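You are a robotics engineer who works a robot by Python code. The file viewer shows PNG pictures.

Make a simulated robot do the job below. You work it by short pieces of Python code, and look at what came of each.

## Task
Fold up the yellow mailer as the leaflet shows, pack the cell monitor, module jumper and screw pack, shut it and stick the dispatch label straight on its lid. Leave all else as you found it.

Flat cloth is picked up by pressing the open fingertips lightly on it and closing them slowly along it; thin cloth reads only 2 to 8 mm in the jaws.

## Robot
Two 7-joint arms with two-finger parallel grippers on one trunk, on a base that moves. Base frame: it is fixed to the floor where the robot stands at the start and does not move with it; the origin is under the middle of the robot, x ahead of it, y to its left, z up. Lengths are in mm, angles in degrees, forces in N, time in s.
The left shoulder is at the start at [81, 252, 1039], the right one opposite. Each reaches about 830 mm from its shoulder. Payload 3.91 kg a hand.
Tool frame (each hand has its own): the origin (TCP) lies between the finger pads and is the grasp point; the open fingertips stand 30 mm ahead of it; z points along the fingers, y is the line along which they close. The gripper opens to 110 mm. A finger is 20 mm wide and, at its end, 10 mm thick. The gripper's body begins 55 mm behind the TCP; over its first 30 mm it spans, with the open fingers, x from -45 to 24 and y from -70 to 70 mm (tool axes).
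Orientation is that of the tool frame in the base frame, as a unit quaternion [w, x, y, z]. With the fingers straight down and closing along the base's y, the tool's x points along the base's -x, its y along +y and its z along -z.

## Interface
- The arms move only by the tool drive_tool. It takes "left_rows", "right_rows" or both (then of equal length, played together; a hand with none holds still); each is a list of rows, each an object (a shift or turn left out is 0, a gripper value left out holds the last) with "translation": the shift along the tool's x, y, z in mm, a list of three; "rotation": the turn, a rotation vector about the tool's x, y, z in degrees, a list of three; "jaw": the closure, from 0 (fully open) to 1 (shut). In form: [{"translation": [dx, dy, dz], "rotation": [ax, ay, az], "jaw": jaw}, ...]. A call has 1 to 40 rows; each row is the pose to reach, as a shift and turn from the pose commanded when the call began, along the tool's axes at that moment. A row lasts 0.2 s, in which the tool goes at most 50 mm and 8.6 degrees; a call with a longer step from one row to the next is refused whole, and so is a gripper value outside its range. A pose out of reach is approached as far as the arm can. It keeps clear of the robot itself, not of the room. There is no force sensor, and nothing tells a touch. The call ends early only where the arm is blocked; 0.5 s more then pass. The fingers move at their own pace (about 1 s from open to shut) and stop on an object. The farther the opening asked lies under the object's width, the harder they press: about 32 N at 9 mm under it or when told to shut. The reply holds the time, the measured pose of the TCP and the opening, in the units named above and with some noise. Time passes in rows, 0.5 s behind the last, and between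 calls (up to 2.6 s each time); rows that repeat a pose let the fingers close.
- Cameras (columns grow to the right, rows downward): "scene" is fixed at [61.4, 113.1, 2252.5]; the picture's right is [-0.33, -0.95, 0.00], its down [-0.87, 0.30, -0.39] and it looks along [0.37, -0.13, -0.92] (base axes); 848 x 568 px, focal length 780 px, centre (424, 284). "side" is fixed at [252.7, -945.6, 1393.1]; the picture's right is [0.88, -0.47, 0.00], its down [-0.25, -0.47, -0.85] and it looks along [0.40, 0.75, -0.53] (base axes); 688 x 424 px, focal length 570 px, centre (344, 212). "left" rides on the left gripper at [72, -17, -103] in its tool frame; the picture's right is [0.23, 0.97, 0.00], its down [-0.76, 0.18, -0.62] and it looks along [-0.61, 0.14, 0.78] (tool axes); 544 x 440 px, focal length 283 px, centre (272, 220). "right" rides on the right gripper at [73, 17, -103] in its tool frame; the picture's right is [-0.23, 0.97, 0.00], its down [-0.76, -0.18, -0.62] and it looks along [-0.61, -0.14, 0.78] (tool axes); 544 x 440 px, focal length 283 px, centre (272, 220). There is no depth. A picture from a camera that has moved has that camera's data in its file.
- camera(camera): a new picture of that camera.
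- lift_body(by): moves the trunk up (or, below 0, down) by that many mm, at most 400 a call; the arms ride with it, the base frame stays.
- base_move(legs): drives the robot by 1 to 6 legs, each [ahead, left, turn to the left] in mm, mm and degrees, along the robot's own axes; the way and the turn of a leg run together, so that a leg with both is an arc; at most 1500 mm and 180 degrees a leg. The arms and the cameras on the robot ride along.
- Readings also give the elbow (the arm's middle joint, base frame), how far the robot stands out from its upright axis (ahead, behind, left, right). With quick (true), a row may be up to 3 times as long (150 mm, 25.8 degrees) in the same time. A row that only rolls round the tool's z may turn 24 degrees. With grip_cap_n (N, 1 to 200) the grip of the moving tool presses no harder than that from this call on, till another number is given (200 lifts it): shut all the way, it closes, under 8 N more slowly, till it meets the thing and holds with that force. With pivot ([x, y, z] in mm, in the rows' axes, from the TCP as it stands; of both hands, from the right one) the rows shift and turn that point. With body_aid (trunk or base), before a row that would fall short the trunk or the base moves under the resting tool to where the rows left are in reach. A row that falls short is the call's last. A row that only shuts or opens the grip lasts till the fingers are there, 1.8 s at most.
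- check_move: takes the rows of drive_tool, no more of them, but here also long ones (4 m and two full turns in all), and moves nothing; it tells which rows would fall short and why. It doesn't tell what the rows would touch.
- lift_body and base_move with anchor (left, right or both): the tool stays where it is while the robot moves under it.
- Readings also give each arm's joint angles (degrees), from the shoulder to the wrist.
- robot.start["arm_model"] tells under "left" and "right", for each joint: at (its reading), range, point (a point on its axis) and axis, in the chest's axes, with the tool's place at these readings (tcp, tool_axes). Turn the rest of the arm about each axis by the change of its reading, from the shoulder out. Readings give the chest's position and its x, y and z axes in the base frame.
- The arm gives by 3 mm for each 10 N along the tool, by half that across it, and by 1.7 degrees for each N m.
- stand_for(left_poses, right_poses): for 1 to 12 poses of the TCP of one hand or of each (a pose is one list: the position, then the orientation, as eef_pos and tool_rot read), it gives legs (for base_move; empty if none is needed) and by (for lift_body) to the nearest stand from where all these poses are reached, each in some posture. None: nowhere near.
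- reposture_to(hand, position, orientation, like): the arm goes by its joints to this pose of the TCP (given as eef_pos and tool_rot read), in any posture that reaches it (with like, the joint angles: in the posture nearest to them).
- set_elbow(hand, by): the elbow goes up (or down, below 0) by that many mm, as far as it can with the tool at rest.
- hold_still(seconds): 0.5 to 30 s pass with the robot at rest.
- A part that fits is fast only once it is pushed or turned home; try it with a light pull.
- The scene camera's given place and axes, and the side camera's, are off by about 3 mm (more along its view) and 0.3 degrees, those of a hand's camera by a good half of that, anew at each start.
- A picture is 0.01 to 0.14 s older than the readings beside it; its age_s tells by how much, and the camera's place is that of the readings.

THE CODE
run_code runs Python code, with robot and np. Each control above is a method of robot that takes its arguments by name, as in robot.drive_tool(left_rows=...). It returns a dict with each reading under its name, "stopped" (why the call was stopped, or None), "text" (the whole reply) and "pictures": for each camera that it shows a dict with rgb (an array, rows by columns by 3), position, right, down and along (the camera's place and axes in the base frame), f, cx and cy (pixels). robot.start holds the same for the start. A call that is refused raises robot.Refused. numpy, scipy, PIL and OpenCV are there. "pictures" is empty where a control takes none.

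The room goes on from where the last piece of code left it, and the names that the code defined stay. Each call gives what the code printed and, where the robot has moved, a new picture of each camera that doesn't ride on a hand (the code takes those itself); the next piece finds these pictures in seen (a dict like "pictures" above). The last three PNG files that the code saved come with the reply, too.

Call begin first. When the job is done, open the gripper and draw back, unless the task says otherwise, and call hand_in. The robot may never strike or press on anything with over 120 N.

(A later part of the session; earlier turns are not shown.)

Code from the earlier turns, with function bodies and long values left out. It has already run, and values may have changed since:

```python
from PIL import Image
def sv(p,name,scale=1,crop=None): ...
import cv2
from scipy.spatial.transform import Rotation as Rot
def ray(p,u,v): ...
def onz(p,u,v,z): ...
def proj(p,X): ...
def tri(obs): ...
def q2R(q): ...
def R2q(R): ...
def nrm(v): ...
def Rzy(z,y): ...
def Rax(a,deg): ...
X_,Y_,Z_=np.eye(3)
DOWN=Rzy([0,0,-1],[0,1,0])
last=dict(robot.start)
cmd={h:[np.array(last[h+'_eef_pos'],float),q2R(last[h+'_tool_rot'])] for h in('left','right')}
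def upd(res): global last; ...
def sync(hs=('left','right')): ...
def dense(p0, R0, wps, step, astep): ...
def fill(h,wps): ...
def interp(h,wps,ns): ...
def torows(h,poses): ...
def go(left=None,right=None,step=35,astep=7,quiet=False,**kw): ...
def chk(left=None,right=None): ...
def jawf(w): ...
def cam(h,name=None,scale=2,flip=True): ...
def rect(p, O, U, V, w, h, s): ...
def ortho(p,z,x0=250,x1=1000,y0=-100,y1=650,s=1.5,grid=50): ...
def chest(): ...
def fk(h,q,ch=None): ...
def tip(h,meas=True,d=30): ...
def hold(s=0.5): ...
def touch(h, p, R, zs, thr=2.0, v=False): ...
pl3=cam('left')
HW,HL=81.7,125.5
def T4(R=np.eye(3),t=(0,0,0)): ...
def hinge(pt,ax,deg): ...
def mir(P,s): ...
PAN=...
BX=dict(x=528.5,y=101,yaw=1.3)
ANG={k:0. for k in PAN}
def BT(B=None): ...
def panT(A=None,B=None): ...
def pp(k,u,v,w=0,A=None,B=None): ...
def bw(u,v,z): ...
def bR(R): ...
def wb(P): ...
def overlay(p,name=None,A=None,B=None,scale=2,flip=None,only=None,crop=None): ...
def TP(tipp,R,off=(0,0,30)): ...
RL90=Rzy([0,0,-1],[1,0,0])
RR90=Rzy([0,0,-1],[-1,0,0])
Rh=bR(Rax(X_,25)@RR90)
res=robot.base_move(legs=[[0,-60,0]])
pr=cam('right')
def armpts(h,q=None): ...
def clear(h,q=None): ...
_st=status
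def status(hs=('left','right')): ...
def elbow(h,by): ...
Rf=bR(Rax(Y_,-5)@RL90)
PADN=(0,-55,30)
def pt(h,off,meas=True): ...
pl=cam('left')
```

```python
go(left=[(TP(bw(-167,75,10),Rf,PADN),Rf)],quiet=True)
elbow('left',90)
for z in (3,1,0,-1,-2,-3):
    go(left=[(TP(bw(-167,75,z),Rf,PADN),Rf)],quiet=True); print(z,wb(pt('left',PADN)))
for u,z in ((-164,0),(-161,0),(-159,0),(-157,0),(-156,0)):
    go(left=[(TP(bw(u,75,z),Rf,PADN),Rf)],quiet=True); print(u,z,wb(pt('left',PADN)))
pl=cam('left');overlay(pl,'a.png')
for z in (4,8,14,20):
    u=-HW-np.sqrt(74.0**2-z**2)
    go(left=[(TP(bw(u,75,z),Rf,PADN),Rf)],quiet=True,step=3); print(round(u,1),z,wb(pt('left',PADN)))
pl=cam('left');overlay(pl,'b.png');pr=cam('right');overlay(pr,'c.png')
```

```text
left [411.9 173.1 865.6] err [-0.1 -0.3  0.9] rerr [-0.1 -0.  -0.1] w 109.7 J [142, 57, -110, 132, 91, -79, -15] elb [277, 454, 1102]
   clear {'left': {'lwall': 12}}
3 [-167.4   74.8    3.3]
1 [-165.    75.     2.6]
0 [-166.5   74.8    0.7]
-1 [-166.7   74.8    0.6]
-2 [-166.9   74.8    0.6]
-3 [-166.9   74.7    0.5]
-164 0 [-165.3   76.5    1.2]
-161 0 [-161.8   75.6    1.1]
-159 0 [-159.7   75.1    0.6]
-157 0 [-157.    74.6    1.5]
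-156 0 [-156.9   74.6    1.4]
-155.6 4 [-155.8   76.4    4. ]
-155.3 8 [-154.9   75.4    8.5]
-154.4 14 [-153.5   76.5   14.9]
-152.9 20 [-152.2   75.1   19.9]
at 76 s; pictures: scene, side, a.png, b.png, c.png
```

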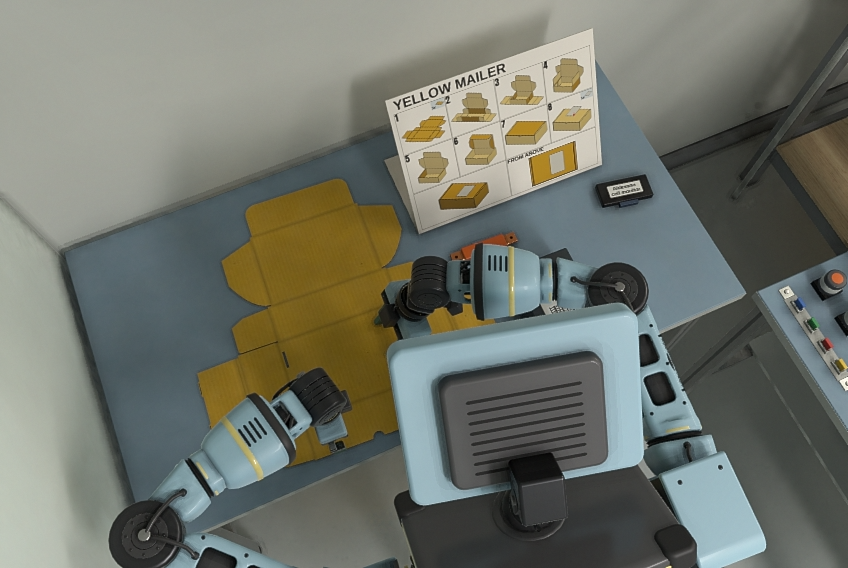

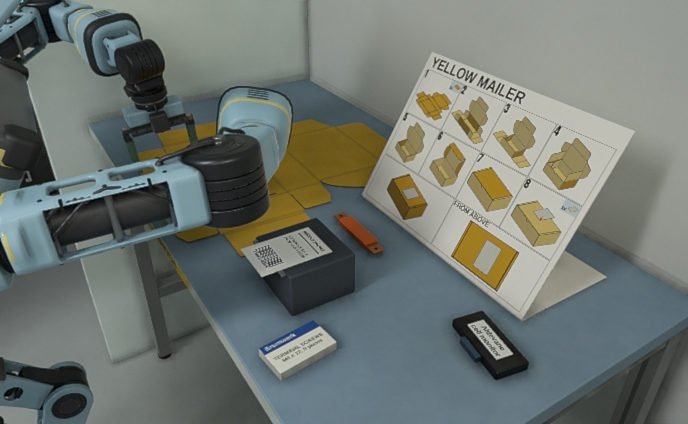

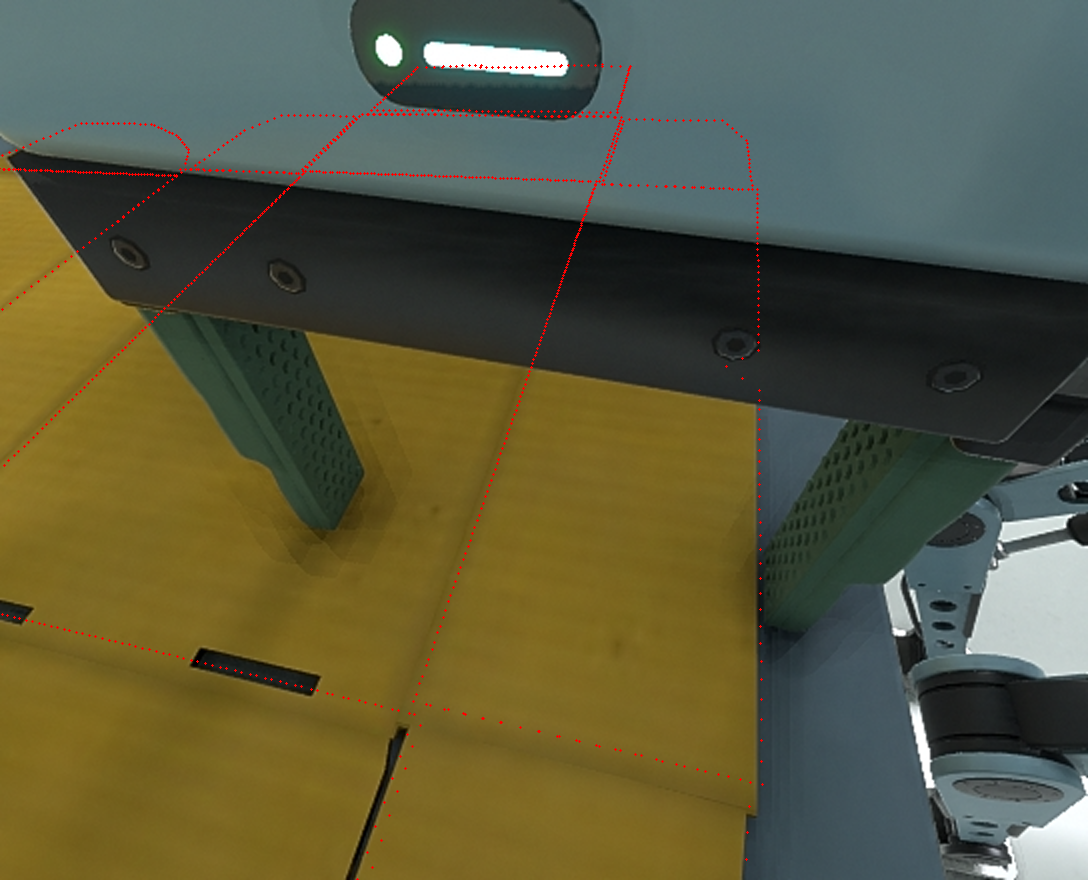

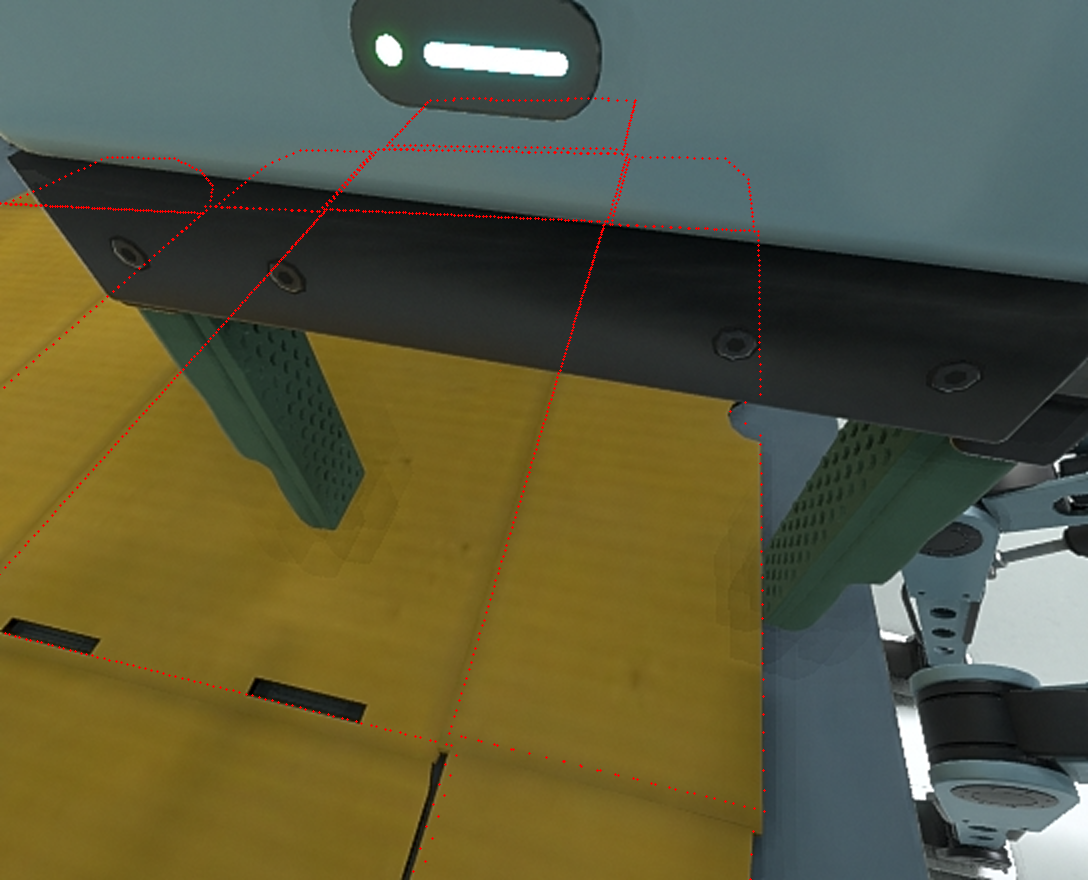

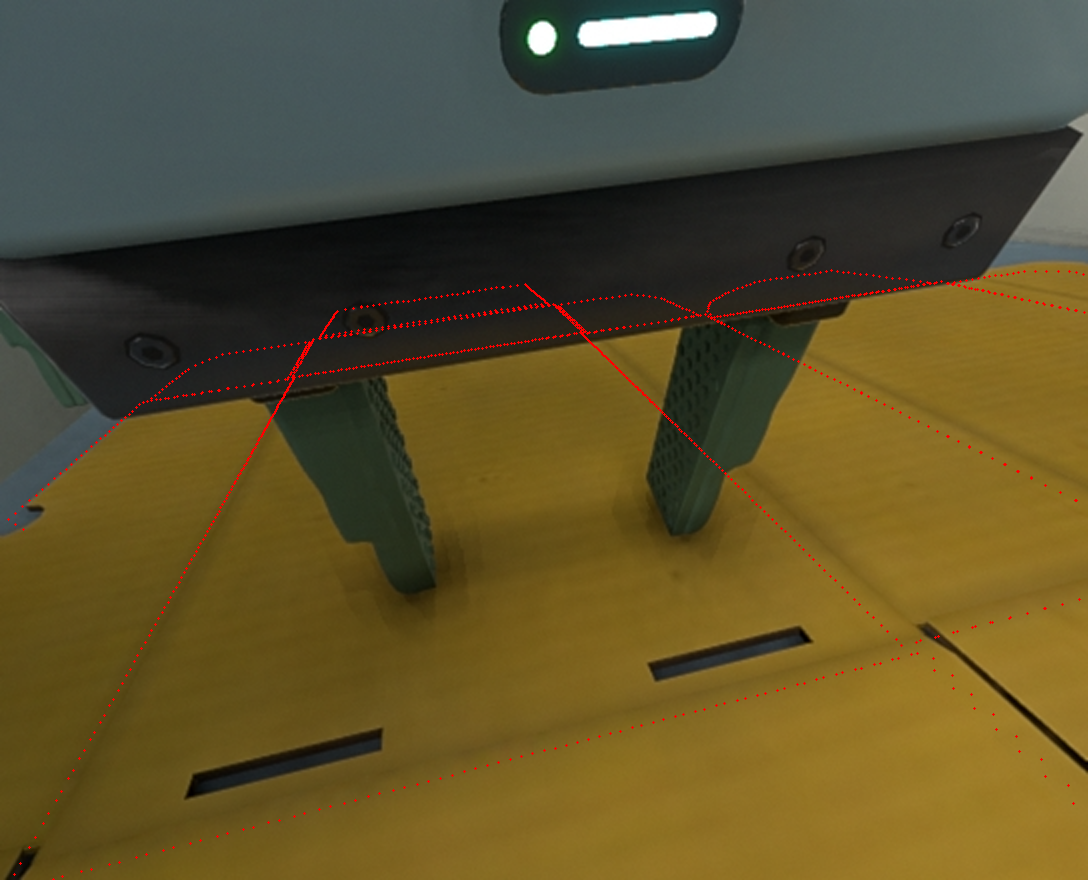

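```python
def shot(h):
    p=robot.camera(camera=h)['pictures'][h]; p=dict(p); p['tp']=np.array(last[h+'_eef_pos']); p['tR']=q2R(last[h+'_tool_rot']); p['hand']=h; return p
CAL={'left':[],'right':[]}
CAL['left'].append(shot('left')); CAL['right'].append(shot('right'))
go(left=[(TP(bw(-110,60,120),Rf),Rf)],right=[(TP(bw(20,-70,60),Rh),Rh,0)])
CAL['left'].append(shot('left')); CAL['right'].append(shot('right'))
go(right=[(TP(bw(0,-150,140),RR90),RR90)]); CAL['right'].append(shot('right'))
go(right=[(TP(bw(-30,-120,100),DOWN),DOWN)]); CAL['right'].append(shot('right'))
go(right=[(TP(bw(-30,-120,30),DOWN),DOWN)]); CAL['right'].append(shot('right'))
go(right=[(TP(bw(-30,-120,200),DOWN),DOWN)]); CAL['right'].append(shot('right'))
go(right=[([480,-200,1080],DOWN)])
go(left=[(TP(bw(-40,40,180),DOWN),DOWN)]); CAL['left'].append(shot('left'))
go(left=[(TP(bw(-20,40,50),DOWN),DOWN)]); CAL['left'].append(shot('left'))
Rx=Rax(Z_,-45)@DOWN
go(left=[(TP(bw(0,0,100),Rx),Rx)]); CAL['left'].append(shot('left'))
Rx=Rax(Z_,30)@DOWN
go(left=[(TP(bw(0,-40,120),Rx),Rx)]); CAL['left'].append(shot('left'))
for h in CAL:
    ims=[overlay(p,scale=1) for p in CAL[h]]
    Image.fromarray(np.vstack([np.hstack(ims[:3]),np.hstack(ims[3:6])])).save(h+'.png')
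    p=CAL[h][1]; print(p['tR'].T@(p['position']-p['tp']))
    p=CAL[h][3]; print(p['tR'].T@(p['position']-p['tp']))
```

```text
left [415.4 159.  970.4] err [0.8 0.6 0.5] rerr [-0.1 -0.  -0.1] w 109.5 J [151, 53, -99, 126, 107, -90, -17] elb [279, 438, 1141]
right [548.5  18.  909.3] err [-1.9 -0.8  2.1] rerr [ 0.2 -0.  -0.1] w 109.8 J [130, 10, -93, 79, 108, -66, -25] elb [409, -338, 1080]
   clear {'left': {'lwall': 24}, 'right': {}}
right [530.1 -50.8 990.4] err [-1.8 -1.8  0.4] rerr [0.1 0.1 0.1] w 109.8 J [146, 7, -98, 77, 112, -91, -22] elb [390, -328, 1166]
   clear {'right': {}}
right [498.  -21.1 951. ] err [-3.2 -1.5  1. ] rerr [-0.1 -0.5  0.2] w 109.8 J [152, 3, -109, 83, 120, -78, 72] elb [380, -302, 1190]
   clear {'right': {}}
right [499.  -20.8 880.6] err [-2.2 -1.2  0.6] rerr [-0.1 -0.3  0.3] w 109.8 J [147, 2, -114, 86, 116, -71, 74] elb [391, -296, 1163]
   clear {'right': {}}
right [ 498.1  -21.3 1050.8] err [-3.1 -1.7  0.8] rerr [-0.1 -0.5  0.3] w 109.8 J [157, 3, -101, 74, 124, -91, 68] elb [364, -298, 1222]
   clear {'right': {}}
right [ 478.  -200.6 1080.3] err [-2.  -0.6  0.3] rerr [ 0.  -0.3  0.3] w 109.8 J [158, 32, -97, 96, 120, -98, 65] elb [328, -463, 1214]
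   clear {'right': {}}
left [ 489.9  140.9 1029.5] err [ 2.3  0.8 -0.5] rerr [ 0.2 -0.1  0.2] w 109.5 J [155, 41, -101, 102, 115, -95, 60] elb [312, 393, 1180]
   clear {'left': {'lwall': 78}}
left [508.5 140.2 899.2] err [ 0.9 -0.3 -0.8] rerr [ 0.2 -0.  -0. ] w 109.5 J [143, 42, -108, 106, 103, -82, 61] elb [336, 395, 1125]
   clear {'left': {'lwall': 80}}
left [530.2 100.7 950.1] err [ 1.7 -0.3  0.1] rerr [ 0.1 -0.1 -0.2] w 109.5 J [142, 35, -100, 97, 106, -89, 16] elb [355, 355, 1134]
   clear {'left': {}}
left [532.7  60.6 971. ] err [ 3.3 -0.4  1. ] rerr [0.1 0.1 0.3] w 109.5 J [149, 27, -106, 93, 113, -86, 92] elb [360, 318, 1172]
   clear {'left': {}}
[  73.6  -16.2 -104.4]
[  72.   -16.7 -103.9]
[  73.9   17.  -102.5]
[  70.6   18.4 -103.5]
at 94 s; pictures: scene, side, left.png, right.png
```

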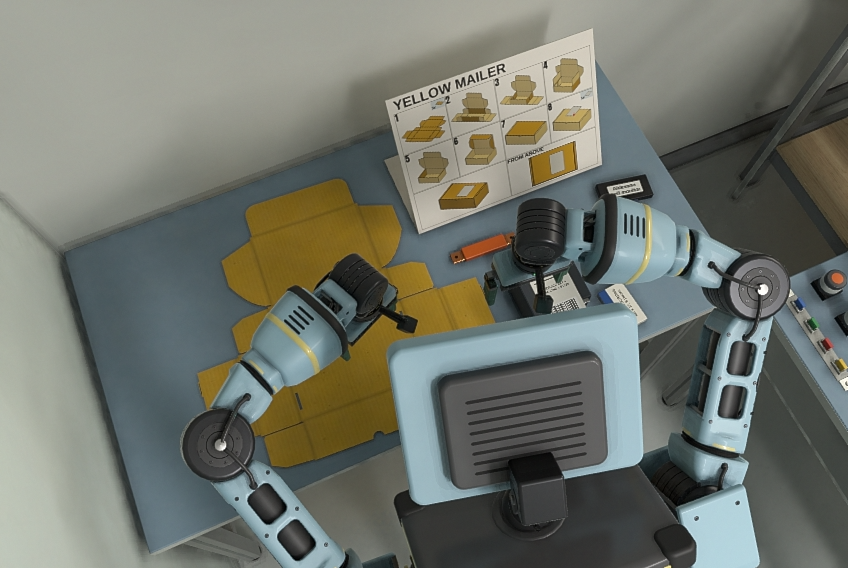

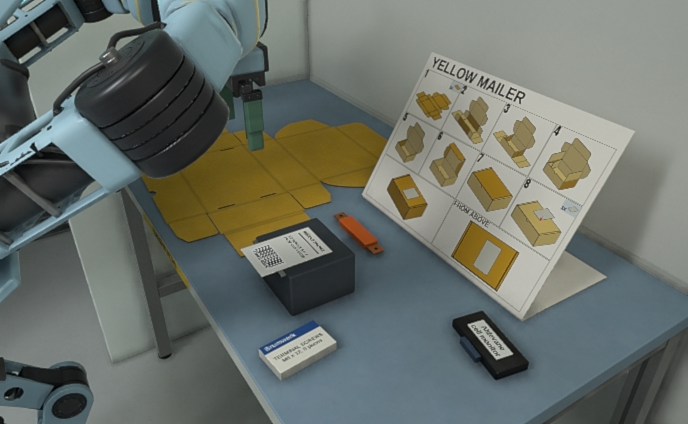

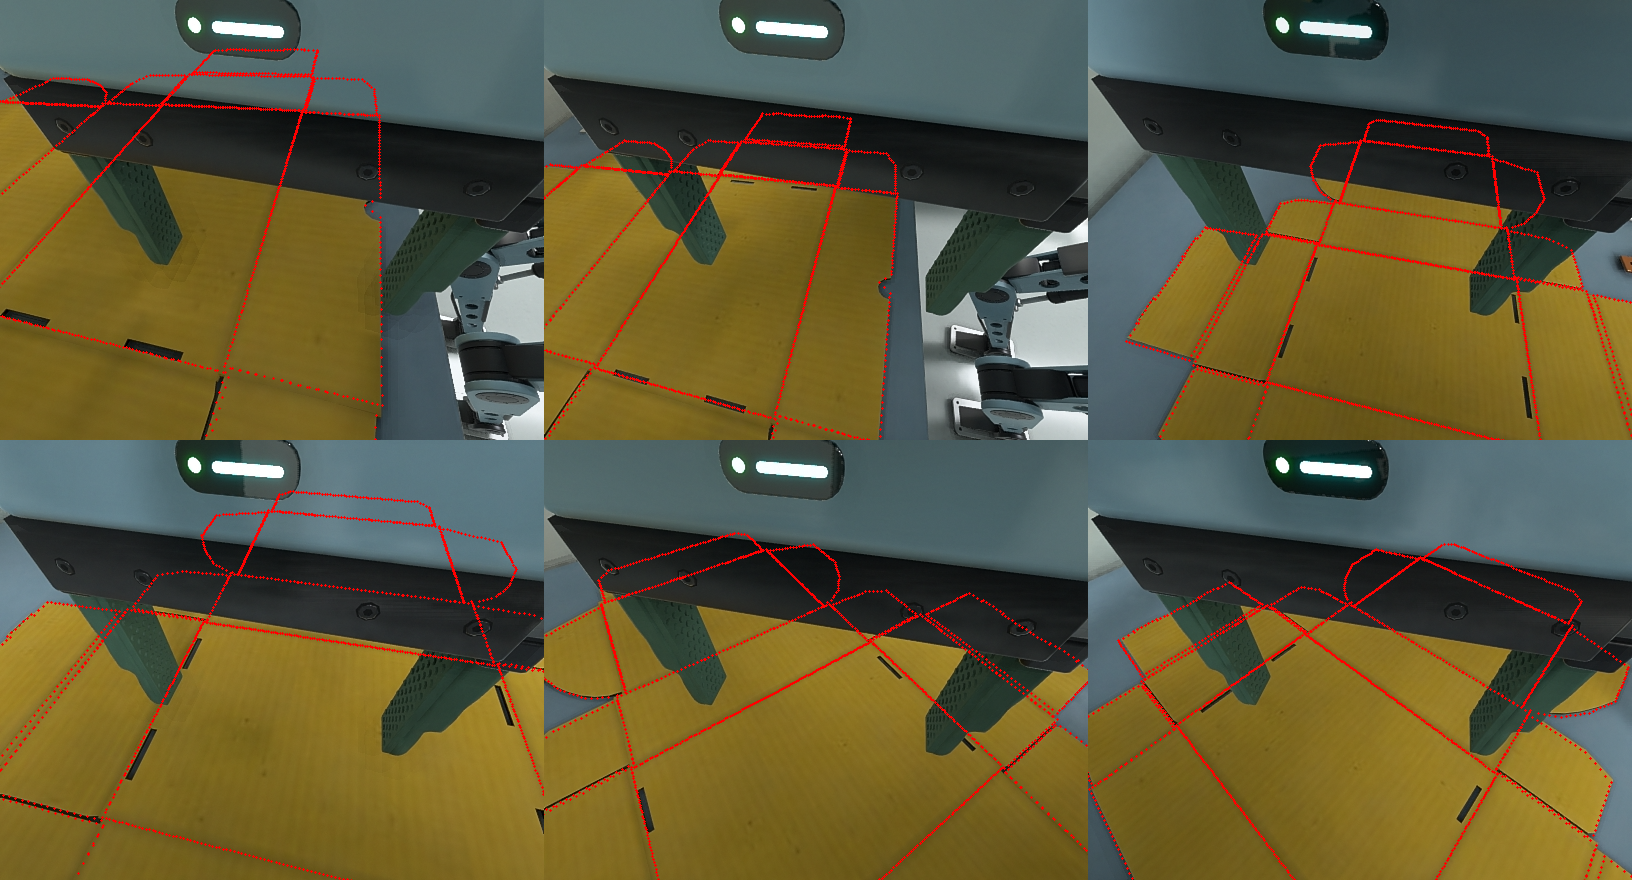

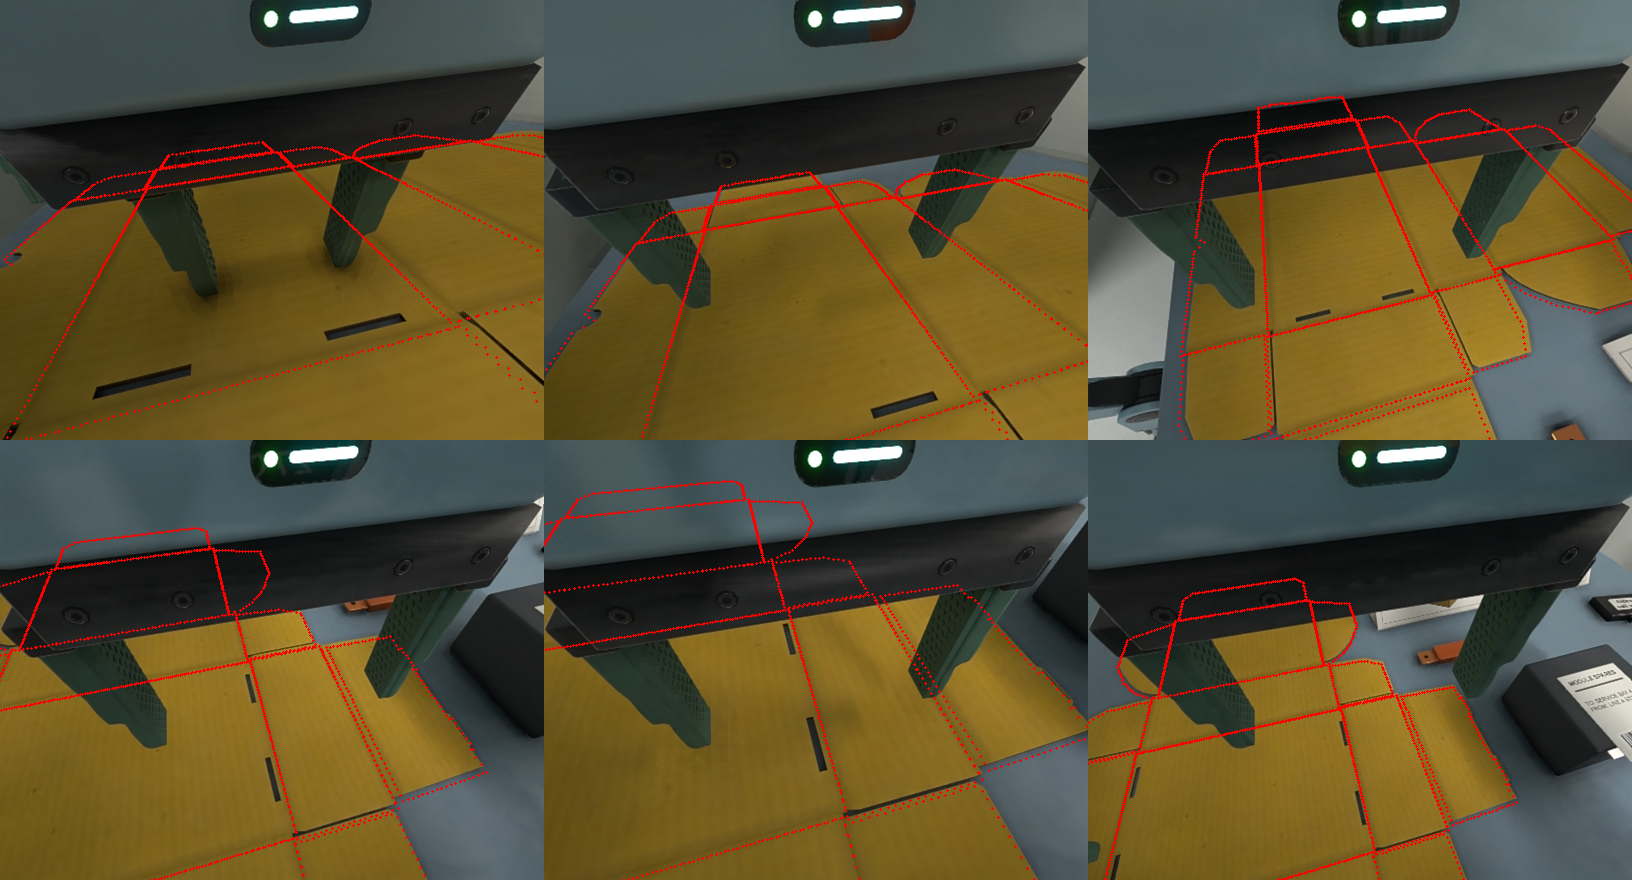

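```python
from scipy.optimize import least_squares
from scipy import ndimage
SLOT=[(a*43.5,b*120.2) for a in(-1,1) for b in(-1,1)]
def findslot(p,uv,ztop=2.0):
    s=4;O=bw(uv[0]+28,uv[1]+12,ztop);U=bR(np.eye(3))@-Y_;V=bR(np.eye(3))@-X_
    im=rect(p,O,U,V,24,56,s).astype(float)
    yl=im[...,0]-im[...,2]
    ref=np.percentile(yl,70)
    if ref<40: return None
    m=yl<ref*0.5
    lab,n=ndimage.label(m)
    for i in range(1,n+1):
        ys,xs=np.nonzero(lab==i)
        if len(ys)>60*s*s and xs.min()>0 and ys.min()>0 and xs.max()<24*s-1 and ys.max()<56*s-1 and 29<(ys.max()-ys.min())/s<39:
            X=O+U*(xs.mean()+.5)/s+V*(ys.mean()+.5)/s
            return proj(p,X)
OBS=[]
for h in CAL:
    for i,p in enumerate(CAL[h]):
        for k,uv in enumerate(SLOT):
            q=findslot(p,uv)
            if q is not None: OBS.append((h,i,k,q))
print(len(OBS),[(h[0],i,k) for h,i,k,q in OBS])
def corr(p,c):
    M=np.array([p['right'],p['down'],p['along']]).T
    M2=M@Rot.from_rotvec(np.radians(c[3:6])).as_matrix()
    q=dict(p);q['position']=p['position']+M@c[:3];q['right'],q['down'],q['along']=M2.T; return q
FT={'left':[((-10,55,30),(363,472)),((10,55,30),(334,528)),((-10,-55,30),(765,553)),((10,-55,30),(765,623))],
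    'right':[((-10,55,30),(332,548)),((10,55,30),(332,610)),((-10,-55,30),(731,463)),((10,-55,30),(759,515))]}
def nomcam(h):
    ps=CAL[h]
    pos=np.mean([p['tR'].T@(p['position']-p['tp']) for p in ps],0)
    M=np.mean([p['tR'].T@np.array([p['right'],p['down'],p['along']]).T for p in ps],0)
    return dict(position=pos,right=M[:,0],down=M[:,1],along=M[:,2],f=ps[0]['f'],cx=272.,cy=220.)
NC={h:nomcam(h) for h in CAL}
for h in NC: print(NC[h]['position'],[(np.array([544,440])-proj(NC[h],a))*2-np.array(b) for a,b in FT[h]])
def resid(x):
    C={'left':x[0:6],'right':x[6:12]};B=dict(x=x[12],y=x[13],yaw=x[14],z=x[15]);T=BT(B);r=[]
    off=x[18:].reshape(-1,3)
    for h,i,k,q in OBS:
        a,b=np.sign(SLOT[k]);X=(T@np.array([a*x[16],b*x[17],0,1]))[:3]
        r+=list((proj(corr(CAL[h][i],C[h]),X+off[i+6*(h=='right')])-q)/0.4)
    for h in C:
        for a,b in FT[h]: r+=list((proj(corr(NC[h],C[h]),a)-(np.array([544,440])-np.array(b)/2))/1.5)
        r+=list(C[h][:3]/2)+list(C[h][3:]/0.25)
    r+=list(off.ravel()/0.7)+[(x[15]-822.2)/0.5]
    return np.array(r)
x0=np.r_[np.zeros(12),528.5,101,1.3,822,43.5,120.2,np.zeros(36)]
so=least_squares(resid,x0); print(np.round(so.x[:18],2).tolist(), np.sqrt(np.mean(so.fun**2)));print(so.x[18:].reshape(-1,3))
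```

```text
28 [('l', 0, 1), ('l', 0, 3), ('l', 1, 0), ('l', 1, 1), ('l', 1, 2), ('l', 1, 3), ('l', 2, 0), ('l', 2, 1), ('l', 2, 2), ('l', 2, 3), ('l', 3, 1), ('l', 3, 3), ('l', 4, 2), ('l', 4, 3), ('l', 5, 2), ('l', 5, 3), ('r', 0, 0), ('r', 0, 2), ('r', 1, 2), ('r', 2, 0), ('r', 2, 2), ('r', 3, 0), ('r', 3, 2), ('r', 4, 0), ('r', 4, 2), ('r', 5, 0), ('r', 5, 2), ('r', 5, 3)]
[  72.7  -16.5 -103.9] [array([ 6.7, -5.2]), array([ 5. , -2.7]), array([-7.8, -9.7]), array([-7.6, -7.8])]
[  72.    16.8 -104. ] [array([ 0.1, -3. ]), array([0.1, 7.2]), array([-10.9,   4.5]), array([-8.1, 11.3])]
[0.11, 1.06, 2.58, -0.05, 0.08, -0.0, 0.36, -1.39, 1.66, 0.07, 0.33, 0.2, 531.16, 103.25, 1.2, 821.74, 43.15, 119.3] 0.6360271169098977
[[-0.3 -0.2  0.2]
 [-0.6  1.  -0.2]
 [ 0.5 -0.  -0.1]
 [-0.4  0.1 -0.4]
 [ 0.3 -0.3  0. ]
 [ 0.3  0.5 -0.2]
 [ 0.   0.9  0.1]
 [-0.5 -0.7 -0.5]
 [ 0.1 -0.3 -0.1]
 [ 0.6  0.6  0.2]
 [-0.1 -0.6 -0.2]
 [-0.  -1.   0.2]]
at 94 s; pictures: none, as the robot has not moved
```

```python
CC={'left':so.x[0:6].copy(),'right':so.x[6:12].copy()}
def cam(h,name=None,scale=2,flip=True):
    p=robot.camera(camera=h)['pictures'][h]
    if h in CC: p=corr(p,CC[h])
    if name:
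        im=p['rgb'][::-1,::-1] if (flip and h in('left','right')) else p['rgb']
        sv(np.ascontiguousarray(im),name,scale)
    return p
k_=0.9925
for k,(par,pt_,ax,poly) in list(PAN.items()):
    PAN[k]=(par,None if pt_ is None else (pt_[0]*k_,pt_[1]*k_),ax,[(a*k_,b*k_) for a,b in poly])
HW*=k_;HL*=k_; SLOT=[(a*43.15,b*119.3) for a in(-1,1) for b in(-1,1)]
BX.update(x=531.2,y=103.25,yaw=1.2,z=821.5)
Rf=bR(Rax(Y_,-5)@RL90); Rh=bR(Rax(X_,25)@RR90)
go(left=[(TP(bw(-167,55,60),Rf,PADN),Rf)])
go(right=[(TP(bw(20,-200,180),Rh),Rh,jawf(60)),(TP(bw(20,-70,60),Rh),Rh),(TP(bw(20,-70,14),Rh),Rh)])
go(right=[(TP(bw(20,-70,0),Rh),Rh)],step=5)
go(left=[(TP(bw(-165,55,10),Rf,PADN),Rf),(TP(bw(-165,55,0),Rf,PADN),Rf)],step=10)
pl=cam('left');overlay(pl,'a.png')
for u,z in ((-160,0),(-158,0),(-156,0),(-154.5,0)):
    go(left=[(TP(bw(u,55,z),Rf,PADN),Rf)],quiet=True); print(u,z,wb(pt('left',PADN)))
for z in (4,8,14,20):
    u=-HW-np.sqrt(73.0**2-z**2)
    go(left=[(TP(bw(u,55,z),Rf,PADN),Rf)],quiet=True,step=3); print(round(u,1),z,wb(pt('left',PADN)))
pl=cam('left');overlay(pl,'b.png');pr=cam('right');overlay(pr,'c.png')
```

```text
left [415.7 157.7 914.2] err [ 0.5  1.9 -0.5] rerr [-0.  -0.  -0.2] w 109.5 J [144, 54, -101, 130, 98, -85, -14] elb [287, 445, 1114]
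   clear {'left': {'lwall': 23}}
right [550.8  20.8 862.7] err [-2.1 -0.2  1.5] rerr [0.2 0.  0.1] w 60.3 J [123, 9, -91, 78, 100, -66, -25] elb [413, -335, 1040]
   clear {'right': {'table': 82, 'disp': 77}}
right [551.6  20.8 854.1] err [-1.3 -0.2  6.9] rerr [ 0.2 -0.1 -0.1] w 60.3 J [123, 9, -93, 78, 101, -64, -25] elb [412, -337, 1042]
   clear {'right': {'table': 73, 'disp': 76}}
left [419.  154.5 855.7] err [ 1.8 -1.4  1. ] rerr [ 0.2  0.1 -0.1] w 109.5 J [139, 53, -107, 130, 89, -80, -12] elb [299, 442, 1091]
   clear {'left': {'table': 83, 'lwall': 26}}
-160 0 [-161.    54.3    0.6]
-158 0 [-160.3   54.7    1.1]
-156 0 [-158.2   55.     0.9]
-154.5 0 [-158.2   55.     1. ]
-154.0 4 [-153.    54.4    2.5]
-153.6 8 [-153.7   54.1    8.5]
-152.7 14 [-153.2   55.5   13.5]
-151.3 20 [-151.7   54.7   20.1]
at 110 s; pictures: scene, side, a.png, b.png, c.png
```

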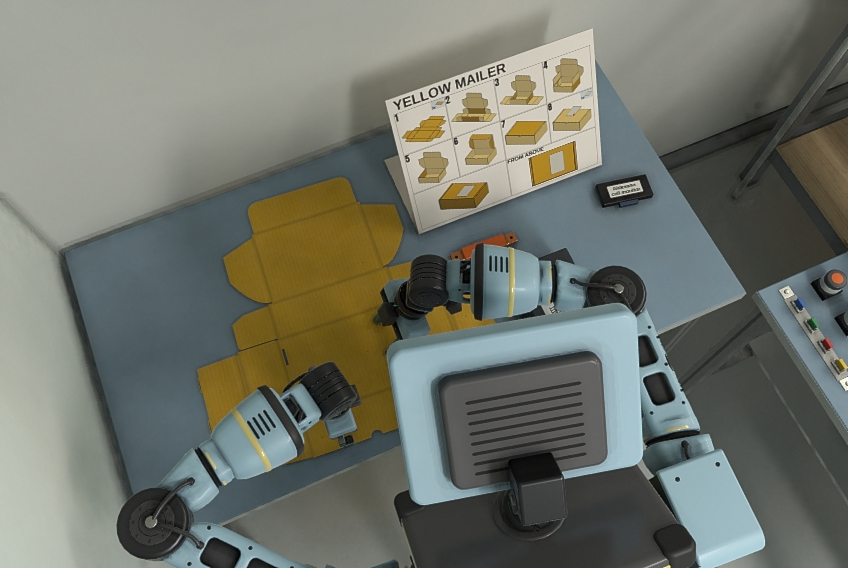

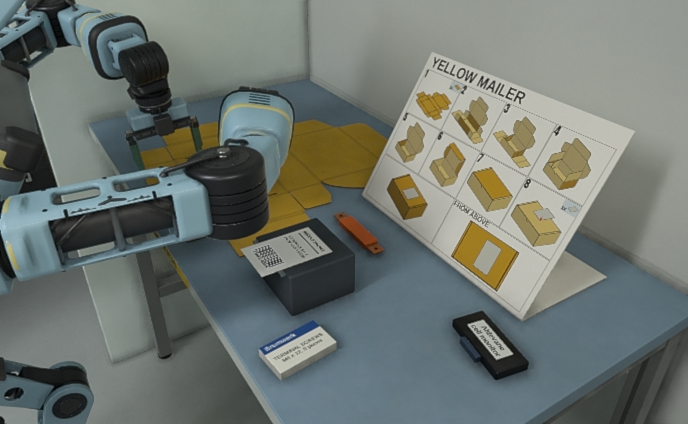

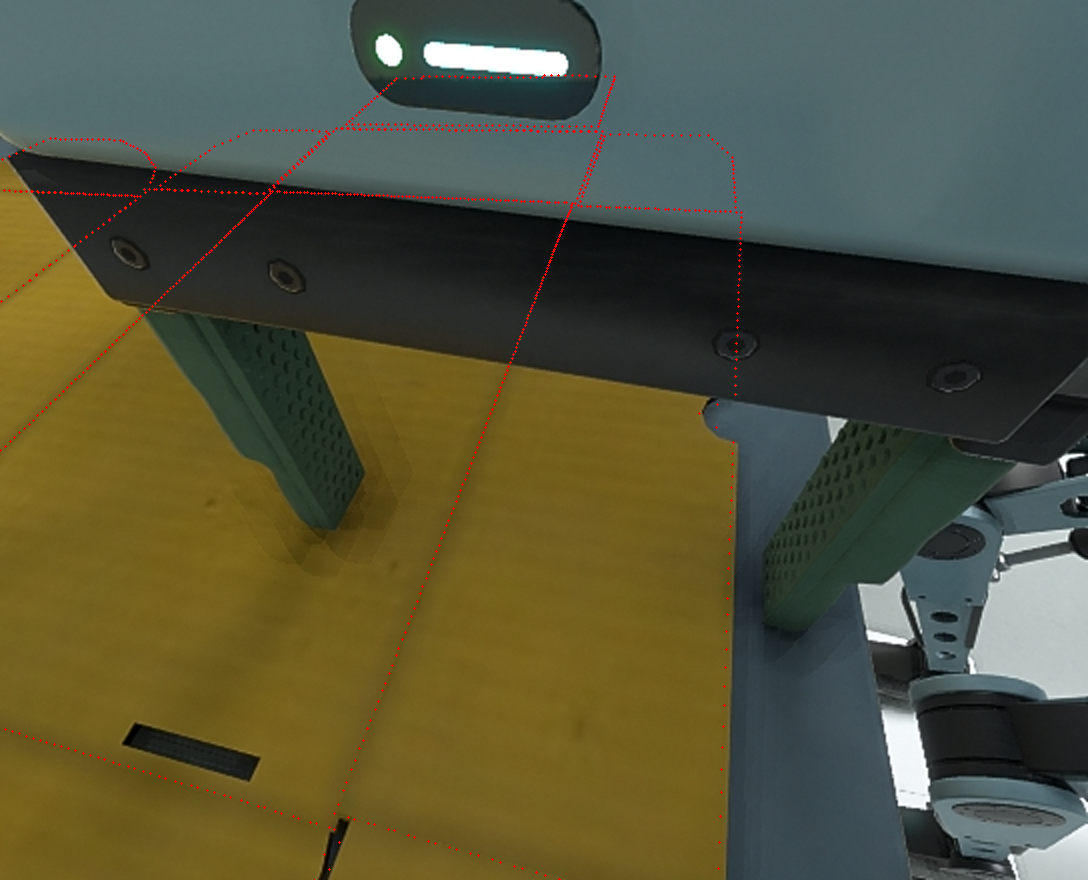

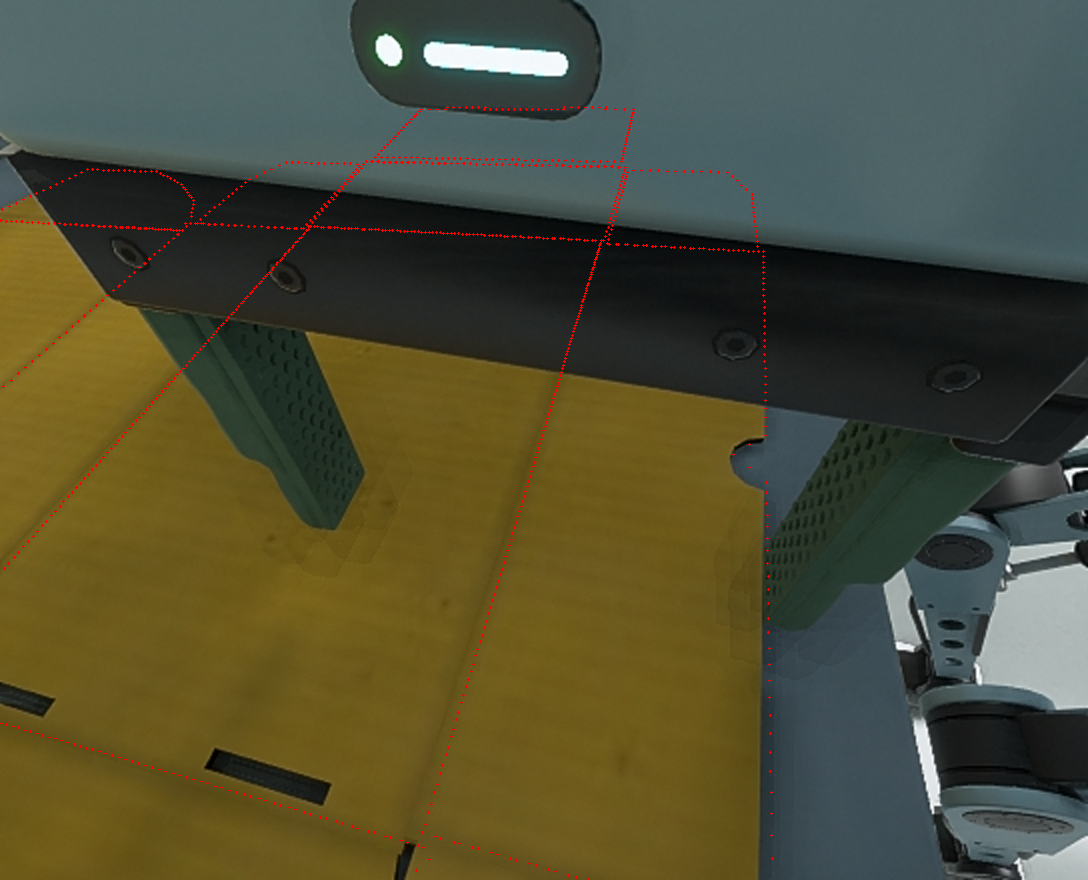

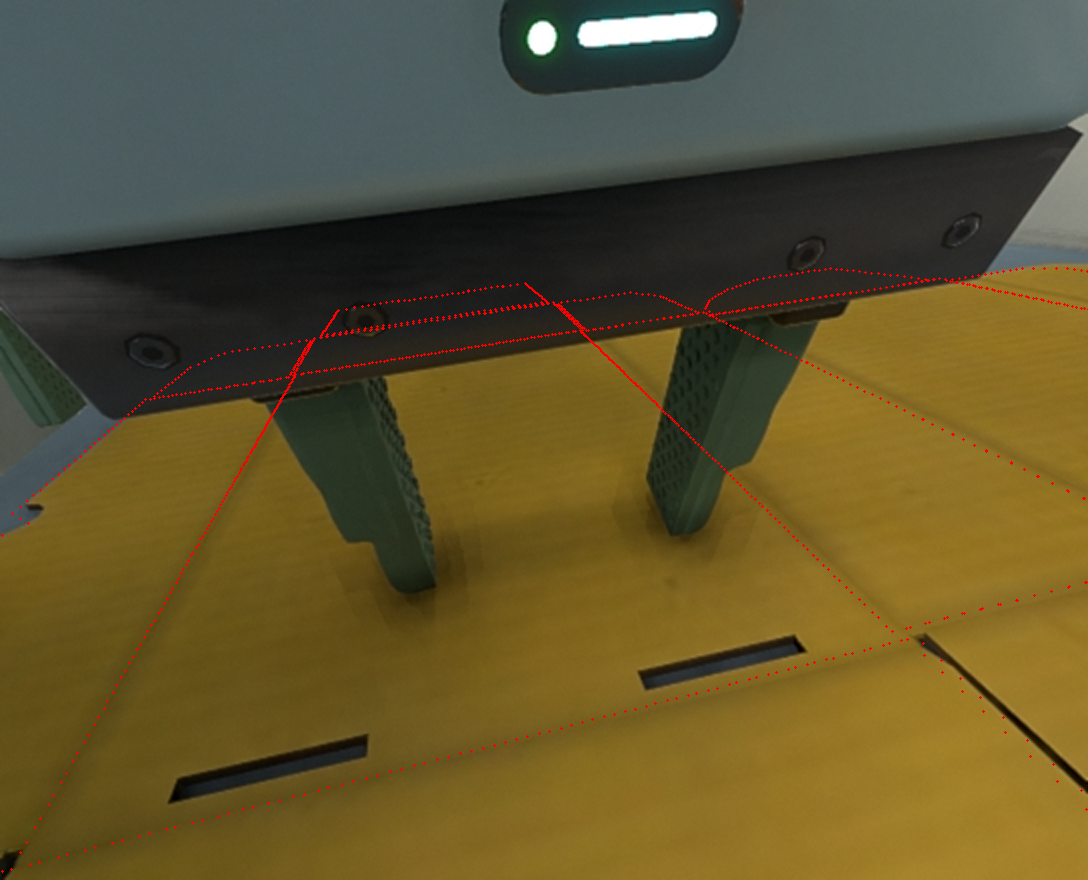

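```python
def fitslots(ps,verbose=True):
    P=[];Q=[]
    for p in ps:
        for uv in SLOT:
            q=findslot(p,uv,1.7)
            if q is not None: P.append(uv);Q.append(onz(p,q[0],q[1],821.7)[:2])
    P=np.array(P);Q=np.array(Q)
    if len(P)<2: print('few slots',len(P)); return
    f=lambda x:(P@Rax(Z_,x[2])[:2,:2].T+x[:2]-Q).ravel()
    s=least_squares(f,[BX['x'],BX['y'],BX['yaw']])
    BX.update(x=s.x[0],y=s.x[1],yaw=s.x[2])
    if verbose: print('box',np.round(s.x,2).tolist(),'n',len(P),'res',np.round(np.abs(s.fun).max(),2))
fitslots([pl,pr])
Rf=bR(Rax(Y_,-2)@RL90)
go(left=[(TP(bw(-162,45,15),Rf,PADN),Rf),(TP(bw(-162,45,3),Rf,PADN),Rf)],step=10)
for z in (1,0,-1):
    go(left=[(TP(bw(-162,45,z),Rf,PADN),Rf)],quiet=True); print(z,wb(pt('left',PADN)))
go(left=[(None,None,jawf(80))],grip_cap_n=4)
pl=cam('left');overlay(pl,'a.png')
c=cmd['left'][0].copy()
go(left=[(c+[0,0,2],None),(c+[0,0,5],None),(c+[0,0,10],None),(c+[0,0,16],None),(c+[0,0,22],None)])
pl=cam('left');overlay(pl,'b.png');pr=cam('right');overlay(pr,'c.png')
```

```text
box [534.05, 103.65, 0.5] n 3 res 0.33
left [425.3 149.6 854.7] err [-0.3  1.9 -0.2] rerr [-0.  -0.3 -0.2] w 109.6 J [137, 51, -105, 127, 92, -81, -15] elb [305, 434, 1090]
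   clear {'left': {'table': 86, 'lwall': 36}}
1 [-160.7   47.4   -0.2]
0 [-160.8   47.4   -0.4]
-1 [-160.9   47.4   -0.3]
left [424.  148.9 852.1] err [-1.6  1.2  1.2] rerr [-0.1  0.3 -0.2] w 95.9 J [137, 51, -107, 126, 92, -80, -15] elb [307, 432, 1091]
   clear {'left': {'table': 83, 'lwall': 36}}
left [426.  149.2 874.3] err [0.4 1.5 1.4] rerr [-0.   0.1 -0. ] w 79.3 J [139, 51, -105, 126, 95, -82, -16] elb [306, 433, 1100]
   clear {'left': {'lwall': 35}}
at 120 s; pictures: scene, side, a.png, b.png, c.png
```

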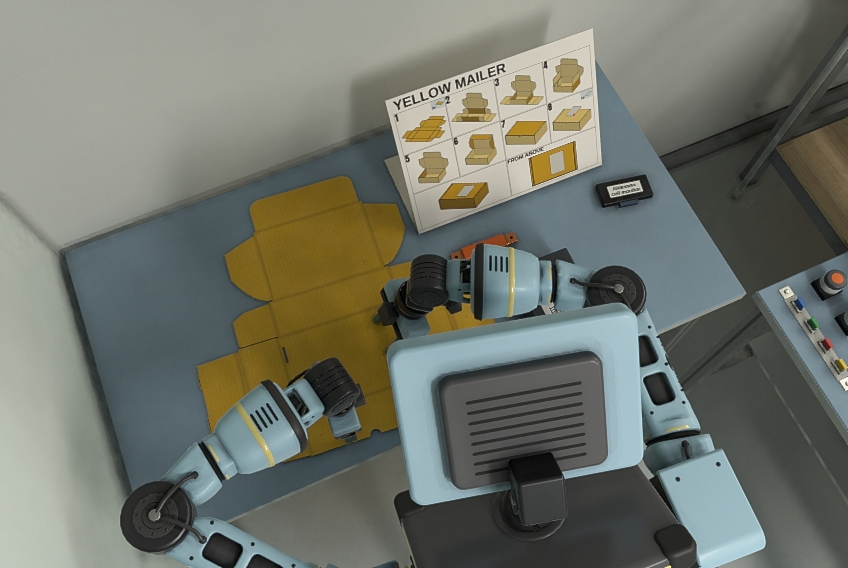

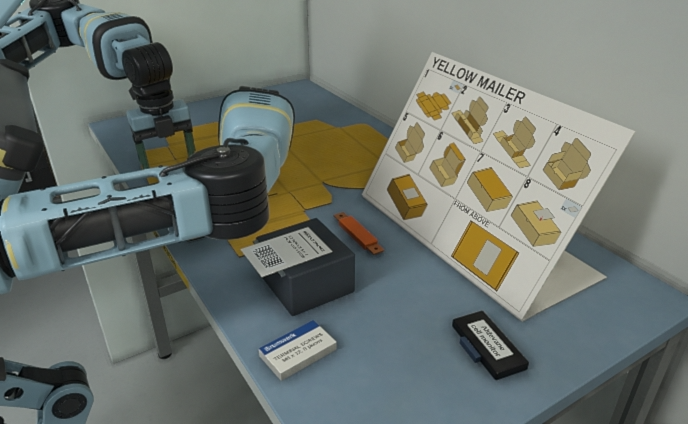

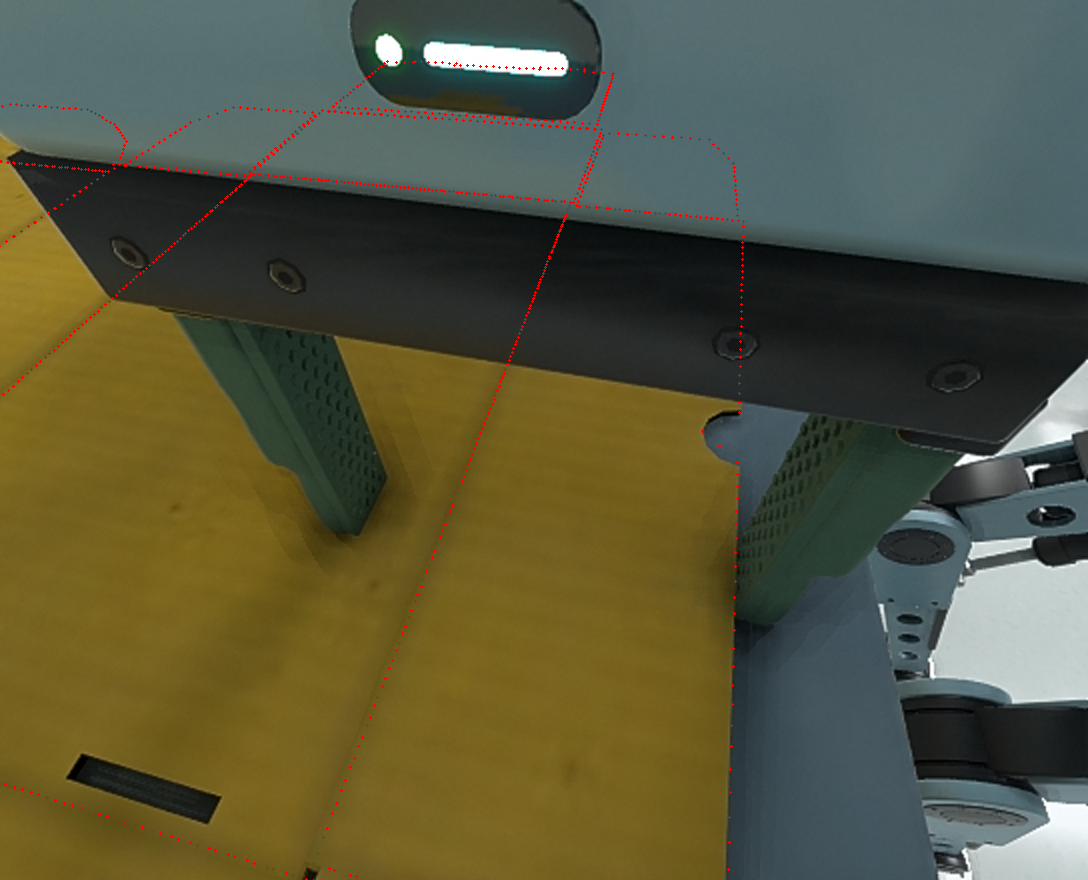

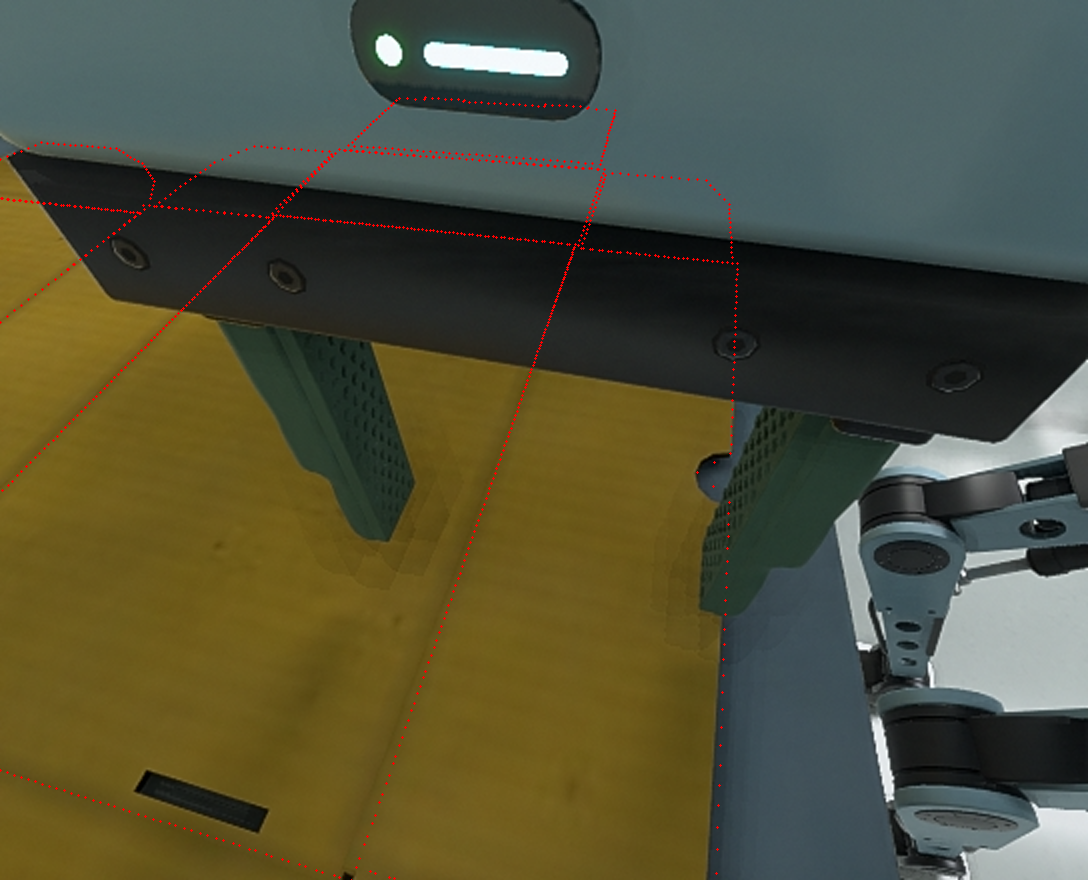

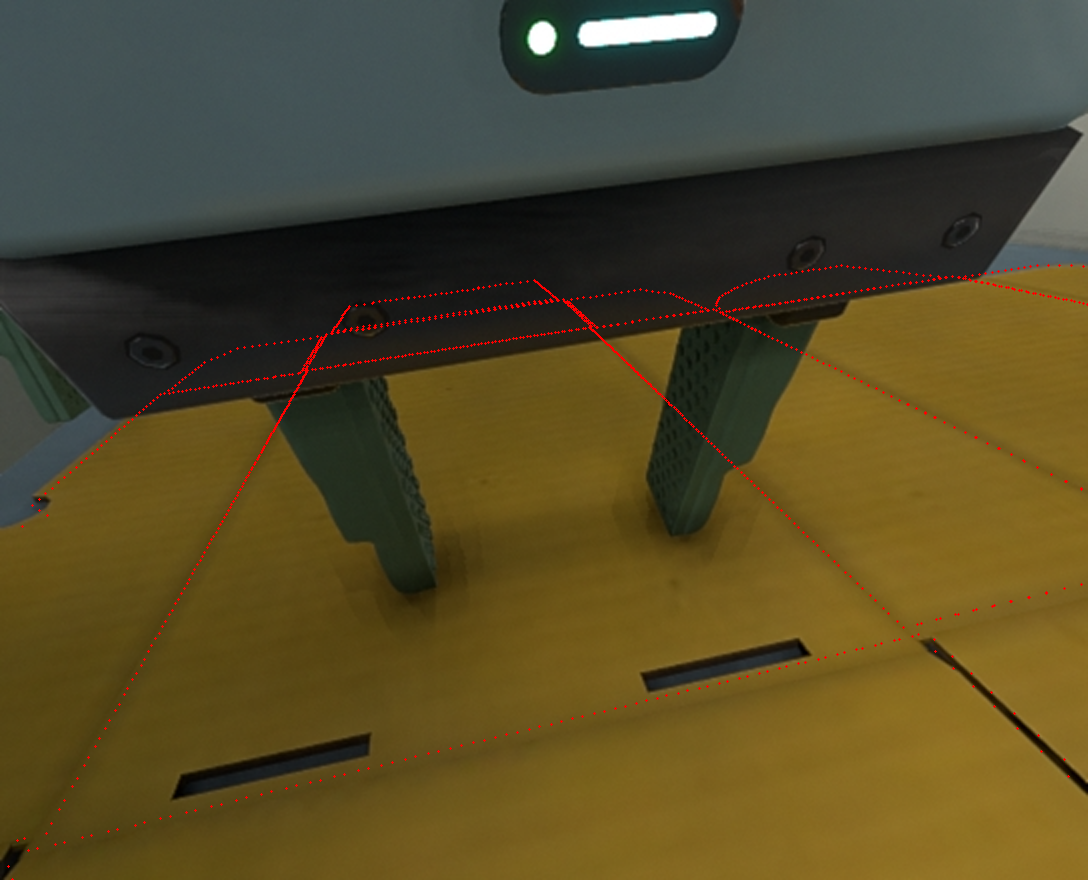

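```python
go(left=[(None,None,0)],quiet=True)
go(left=[(TP(bw(-162,30,3),Rf,PADN),Rf),(TP(bw(-162,30,0),Rf,PADN),Rf)],step=10)
go(left=[(None,None,jawf(70))],grip_cap_n=9)
c=cmd['left'][0].copy()
ims=[]
for dz in (0,1,2,3,4.5,6,8,11):
    go(left=[(c+[0,0,dz],None)],quiet=True); print(dz,wb(tip('left')),last['left_gripper_width'])
    pl=cam('left'); ims.append(overlay(pl,scale=3,crop=(290,190,430,350)))
Image.fromarray(np.vstack([np.hstack(ims[:4]),np.hstack(ims[4:])])).save('a.png')
```

```text
left [426.9 133.4 852.1] err [1.2 0.7 0.2] rerr [-0.   0.1 -0. ] w 110.0 J [136, 48, -105, 126, 92, -80, -13] elb [318, 424, 1093]
   clear {'left': {'table': 83, 'lwall': 48}}
left [424.4 134.1 852.1] err [-1.3  1.4  0.2] rerr [ 0.2  0.6 -0.3] w 72.1 J [136, 48, -105, 126, 92, -80, -14] elb [317, 421, 1089]
   clear {'left': {'table': 84, 'lwall': 48}}
0 [-107.    32.3    2.9] 71.1
1 [-107.7   31.7    4.1] 71.0
2 [-107.4   30.7    4.4] 71.0
3 [-107.4   30.4    4.7] 71.0
4.5 [-106.3   30.6    7.6] 70.7
6 [-106.    31.1    9.2] 70.7
8 [-107.7   31.5   10.9] 70.7
11 [-106.5   30.9   13.7] 70.7
at 130 s; pictures: scene, side, a.png
```

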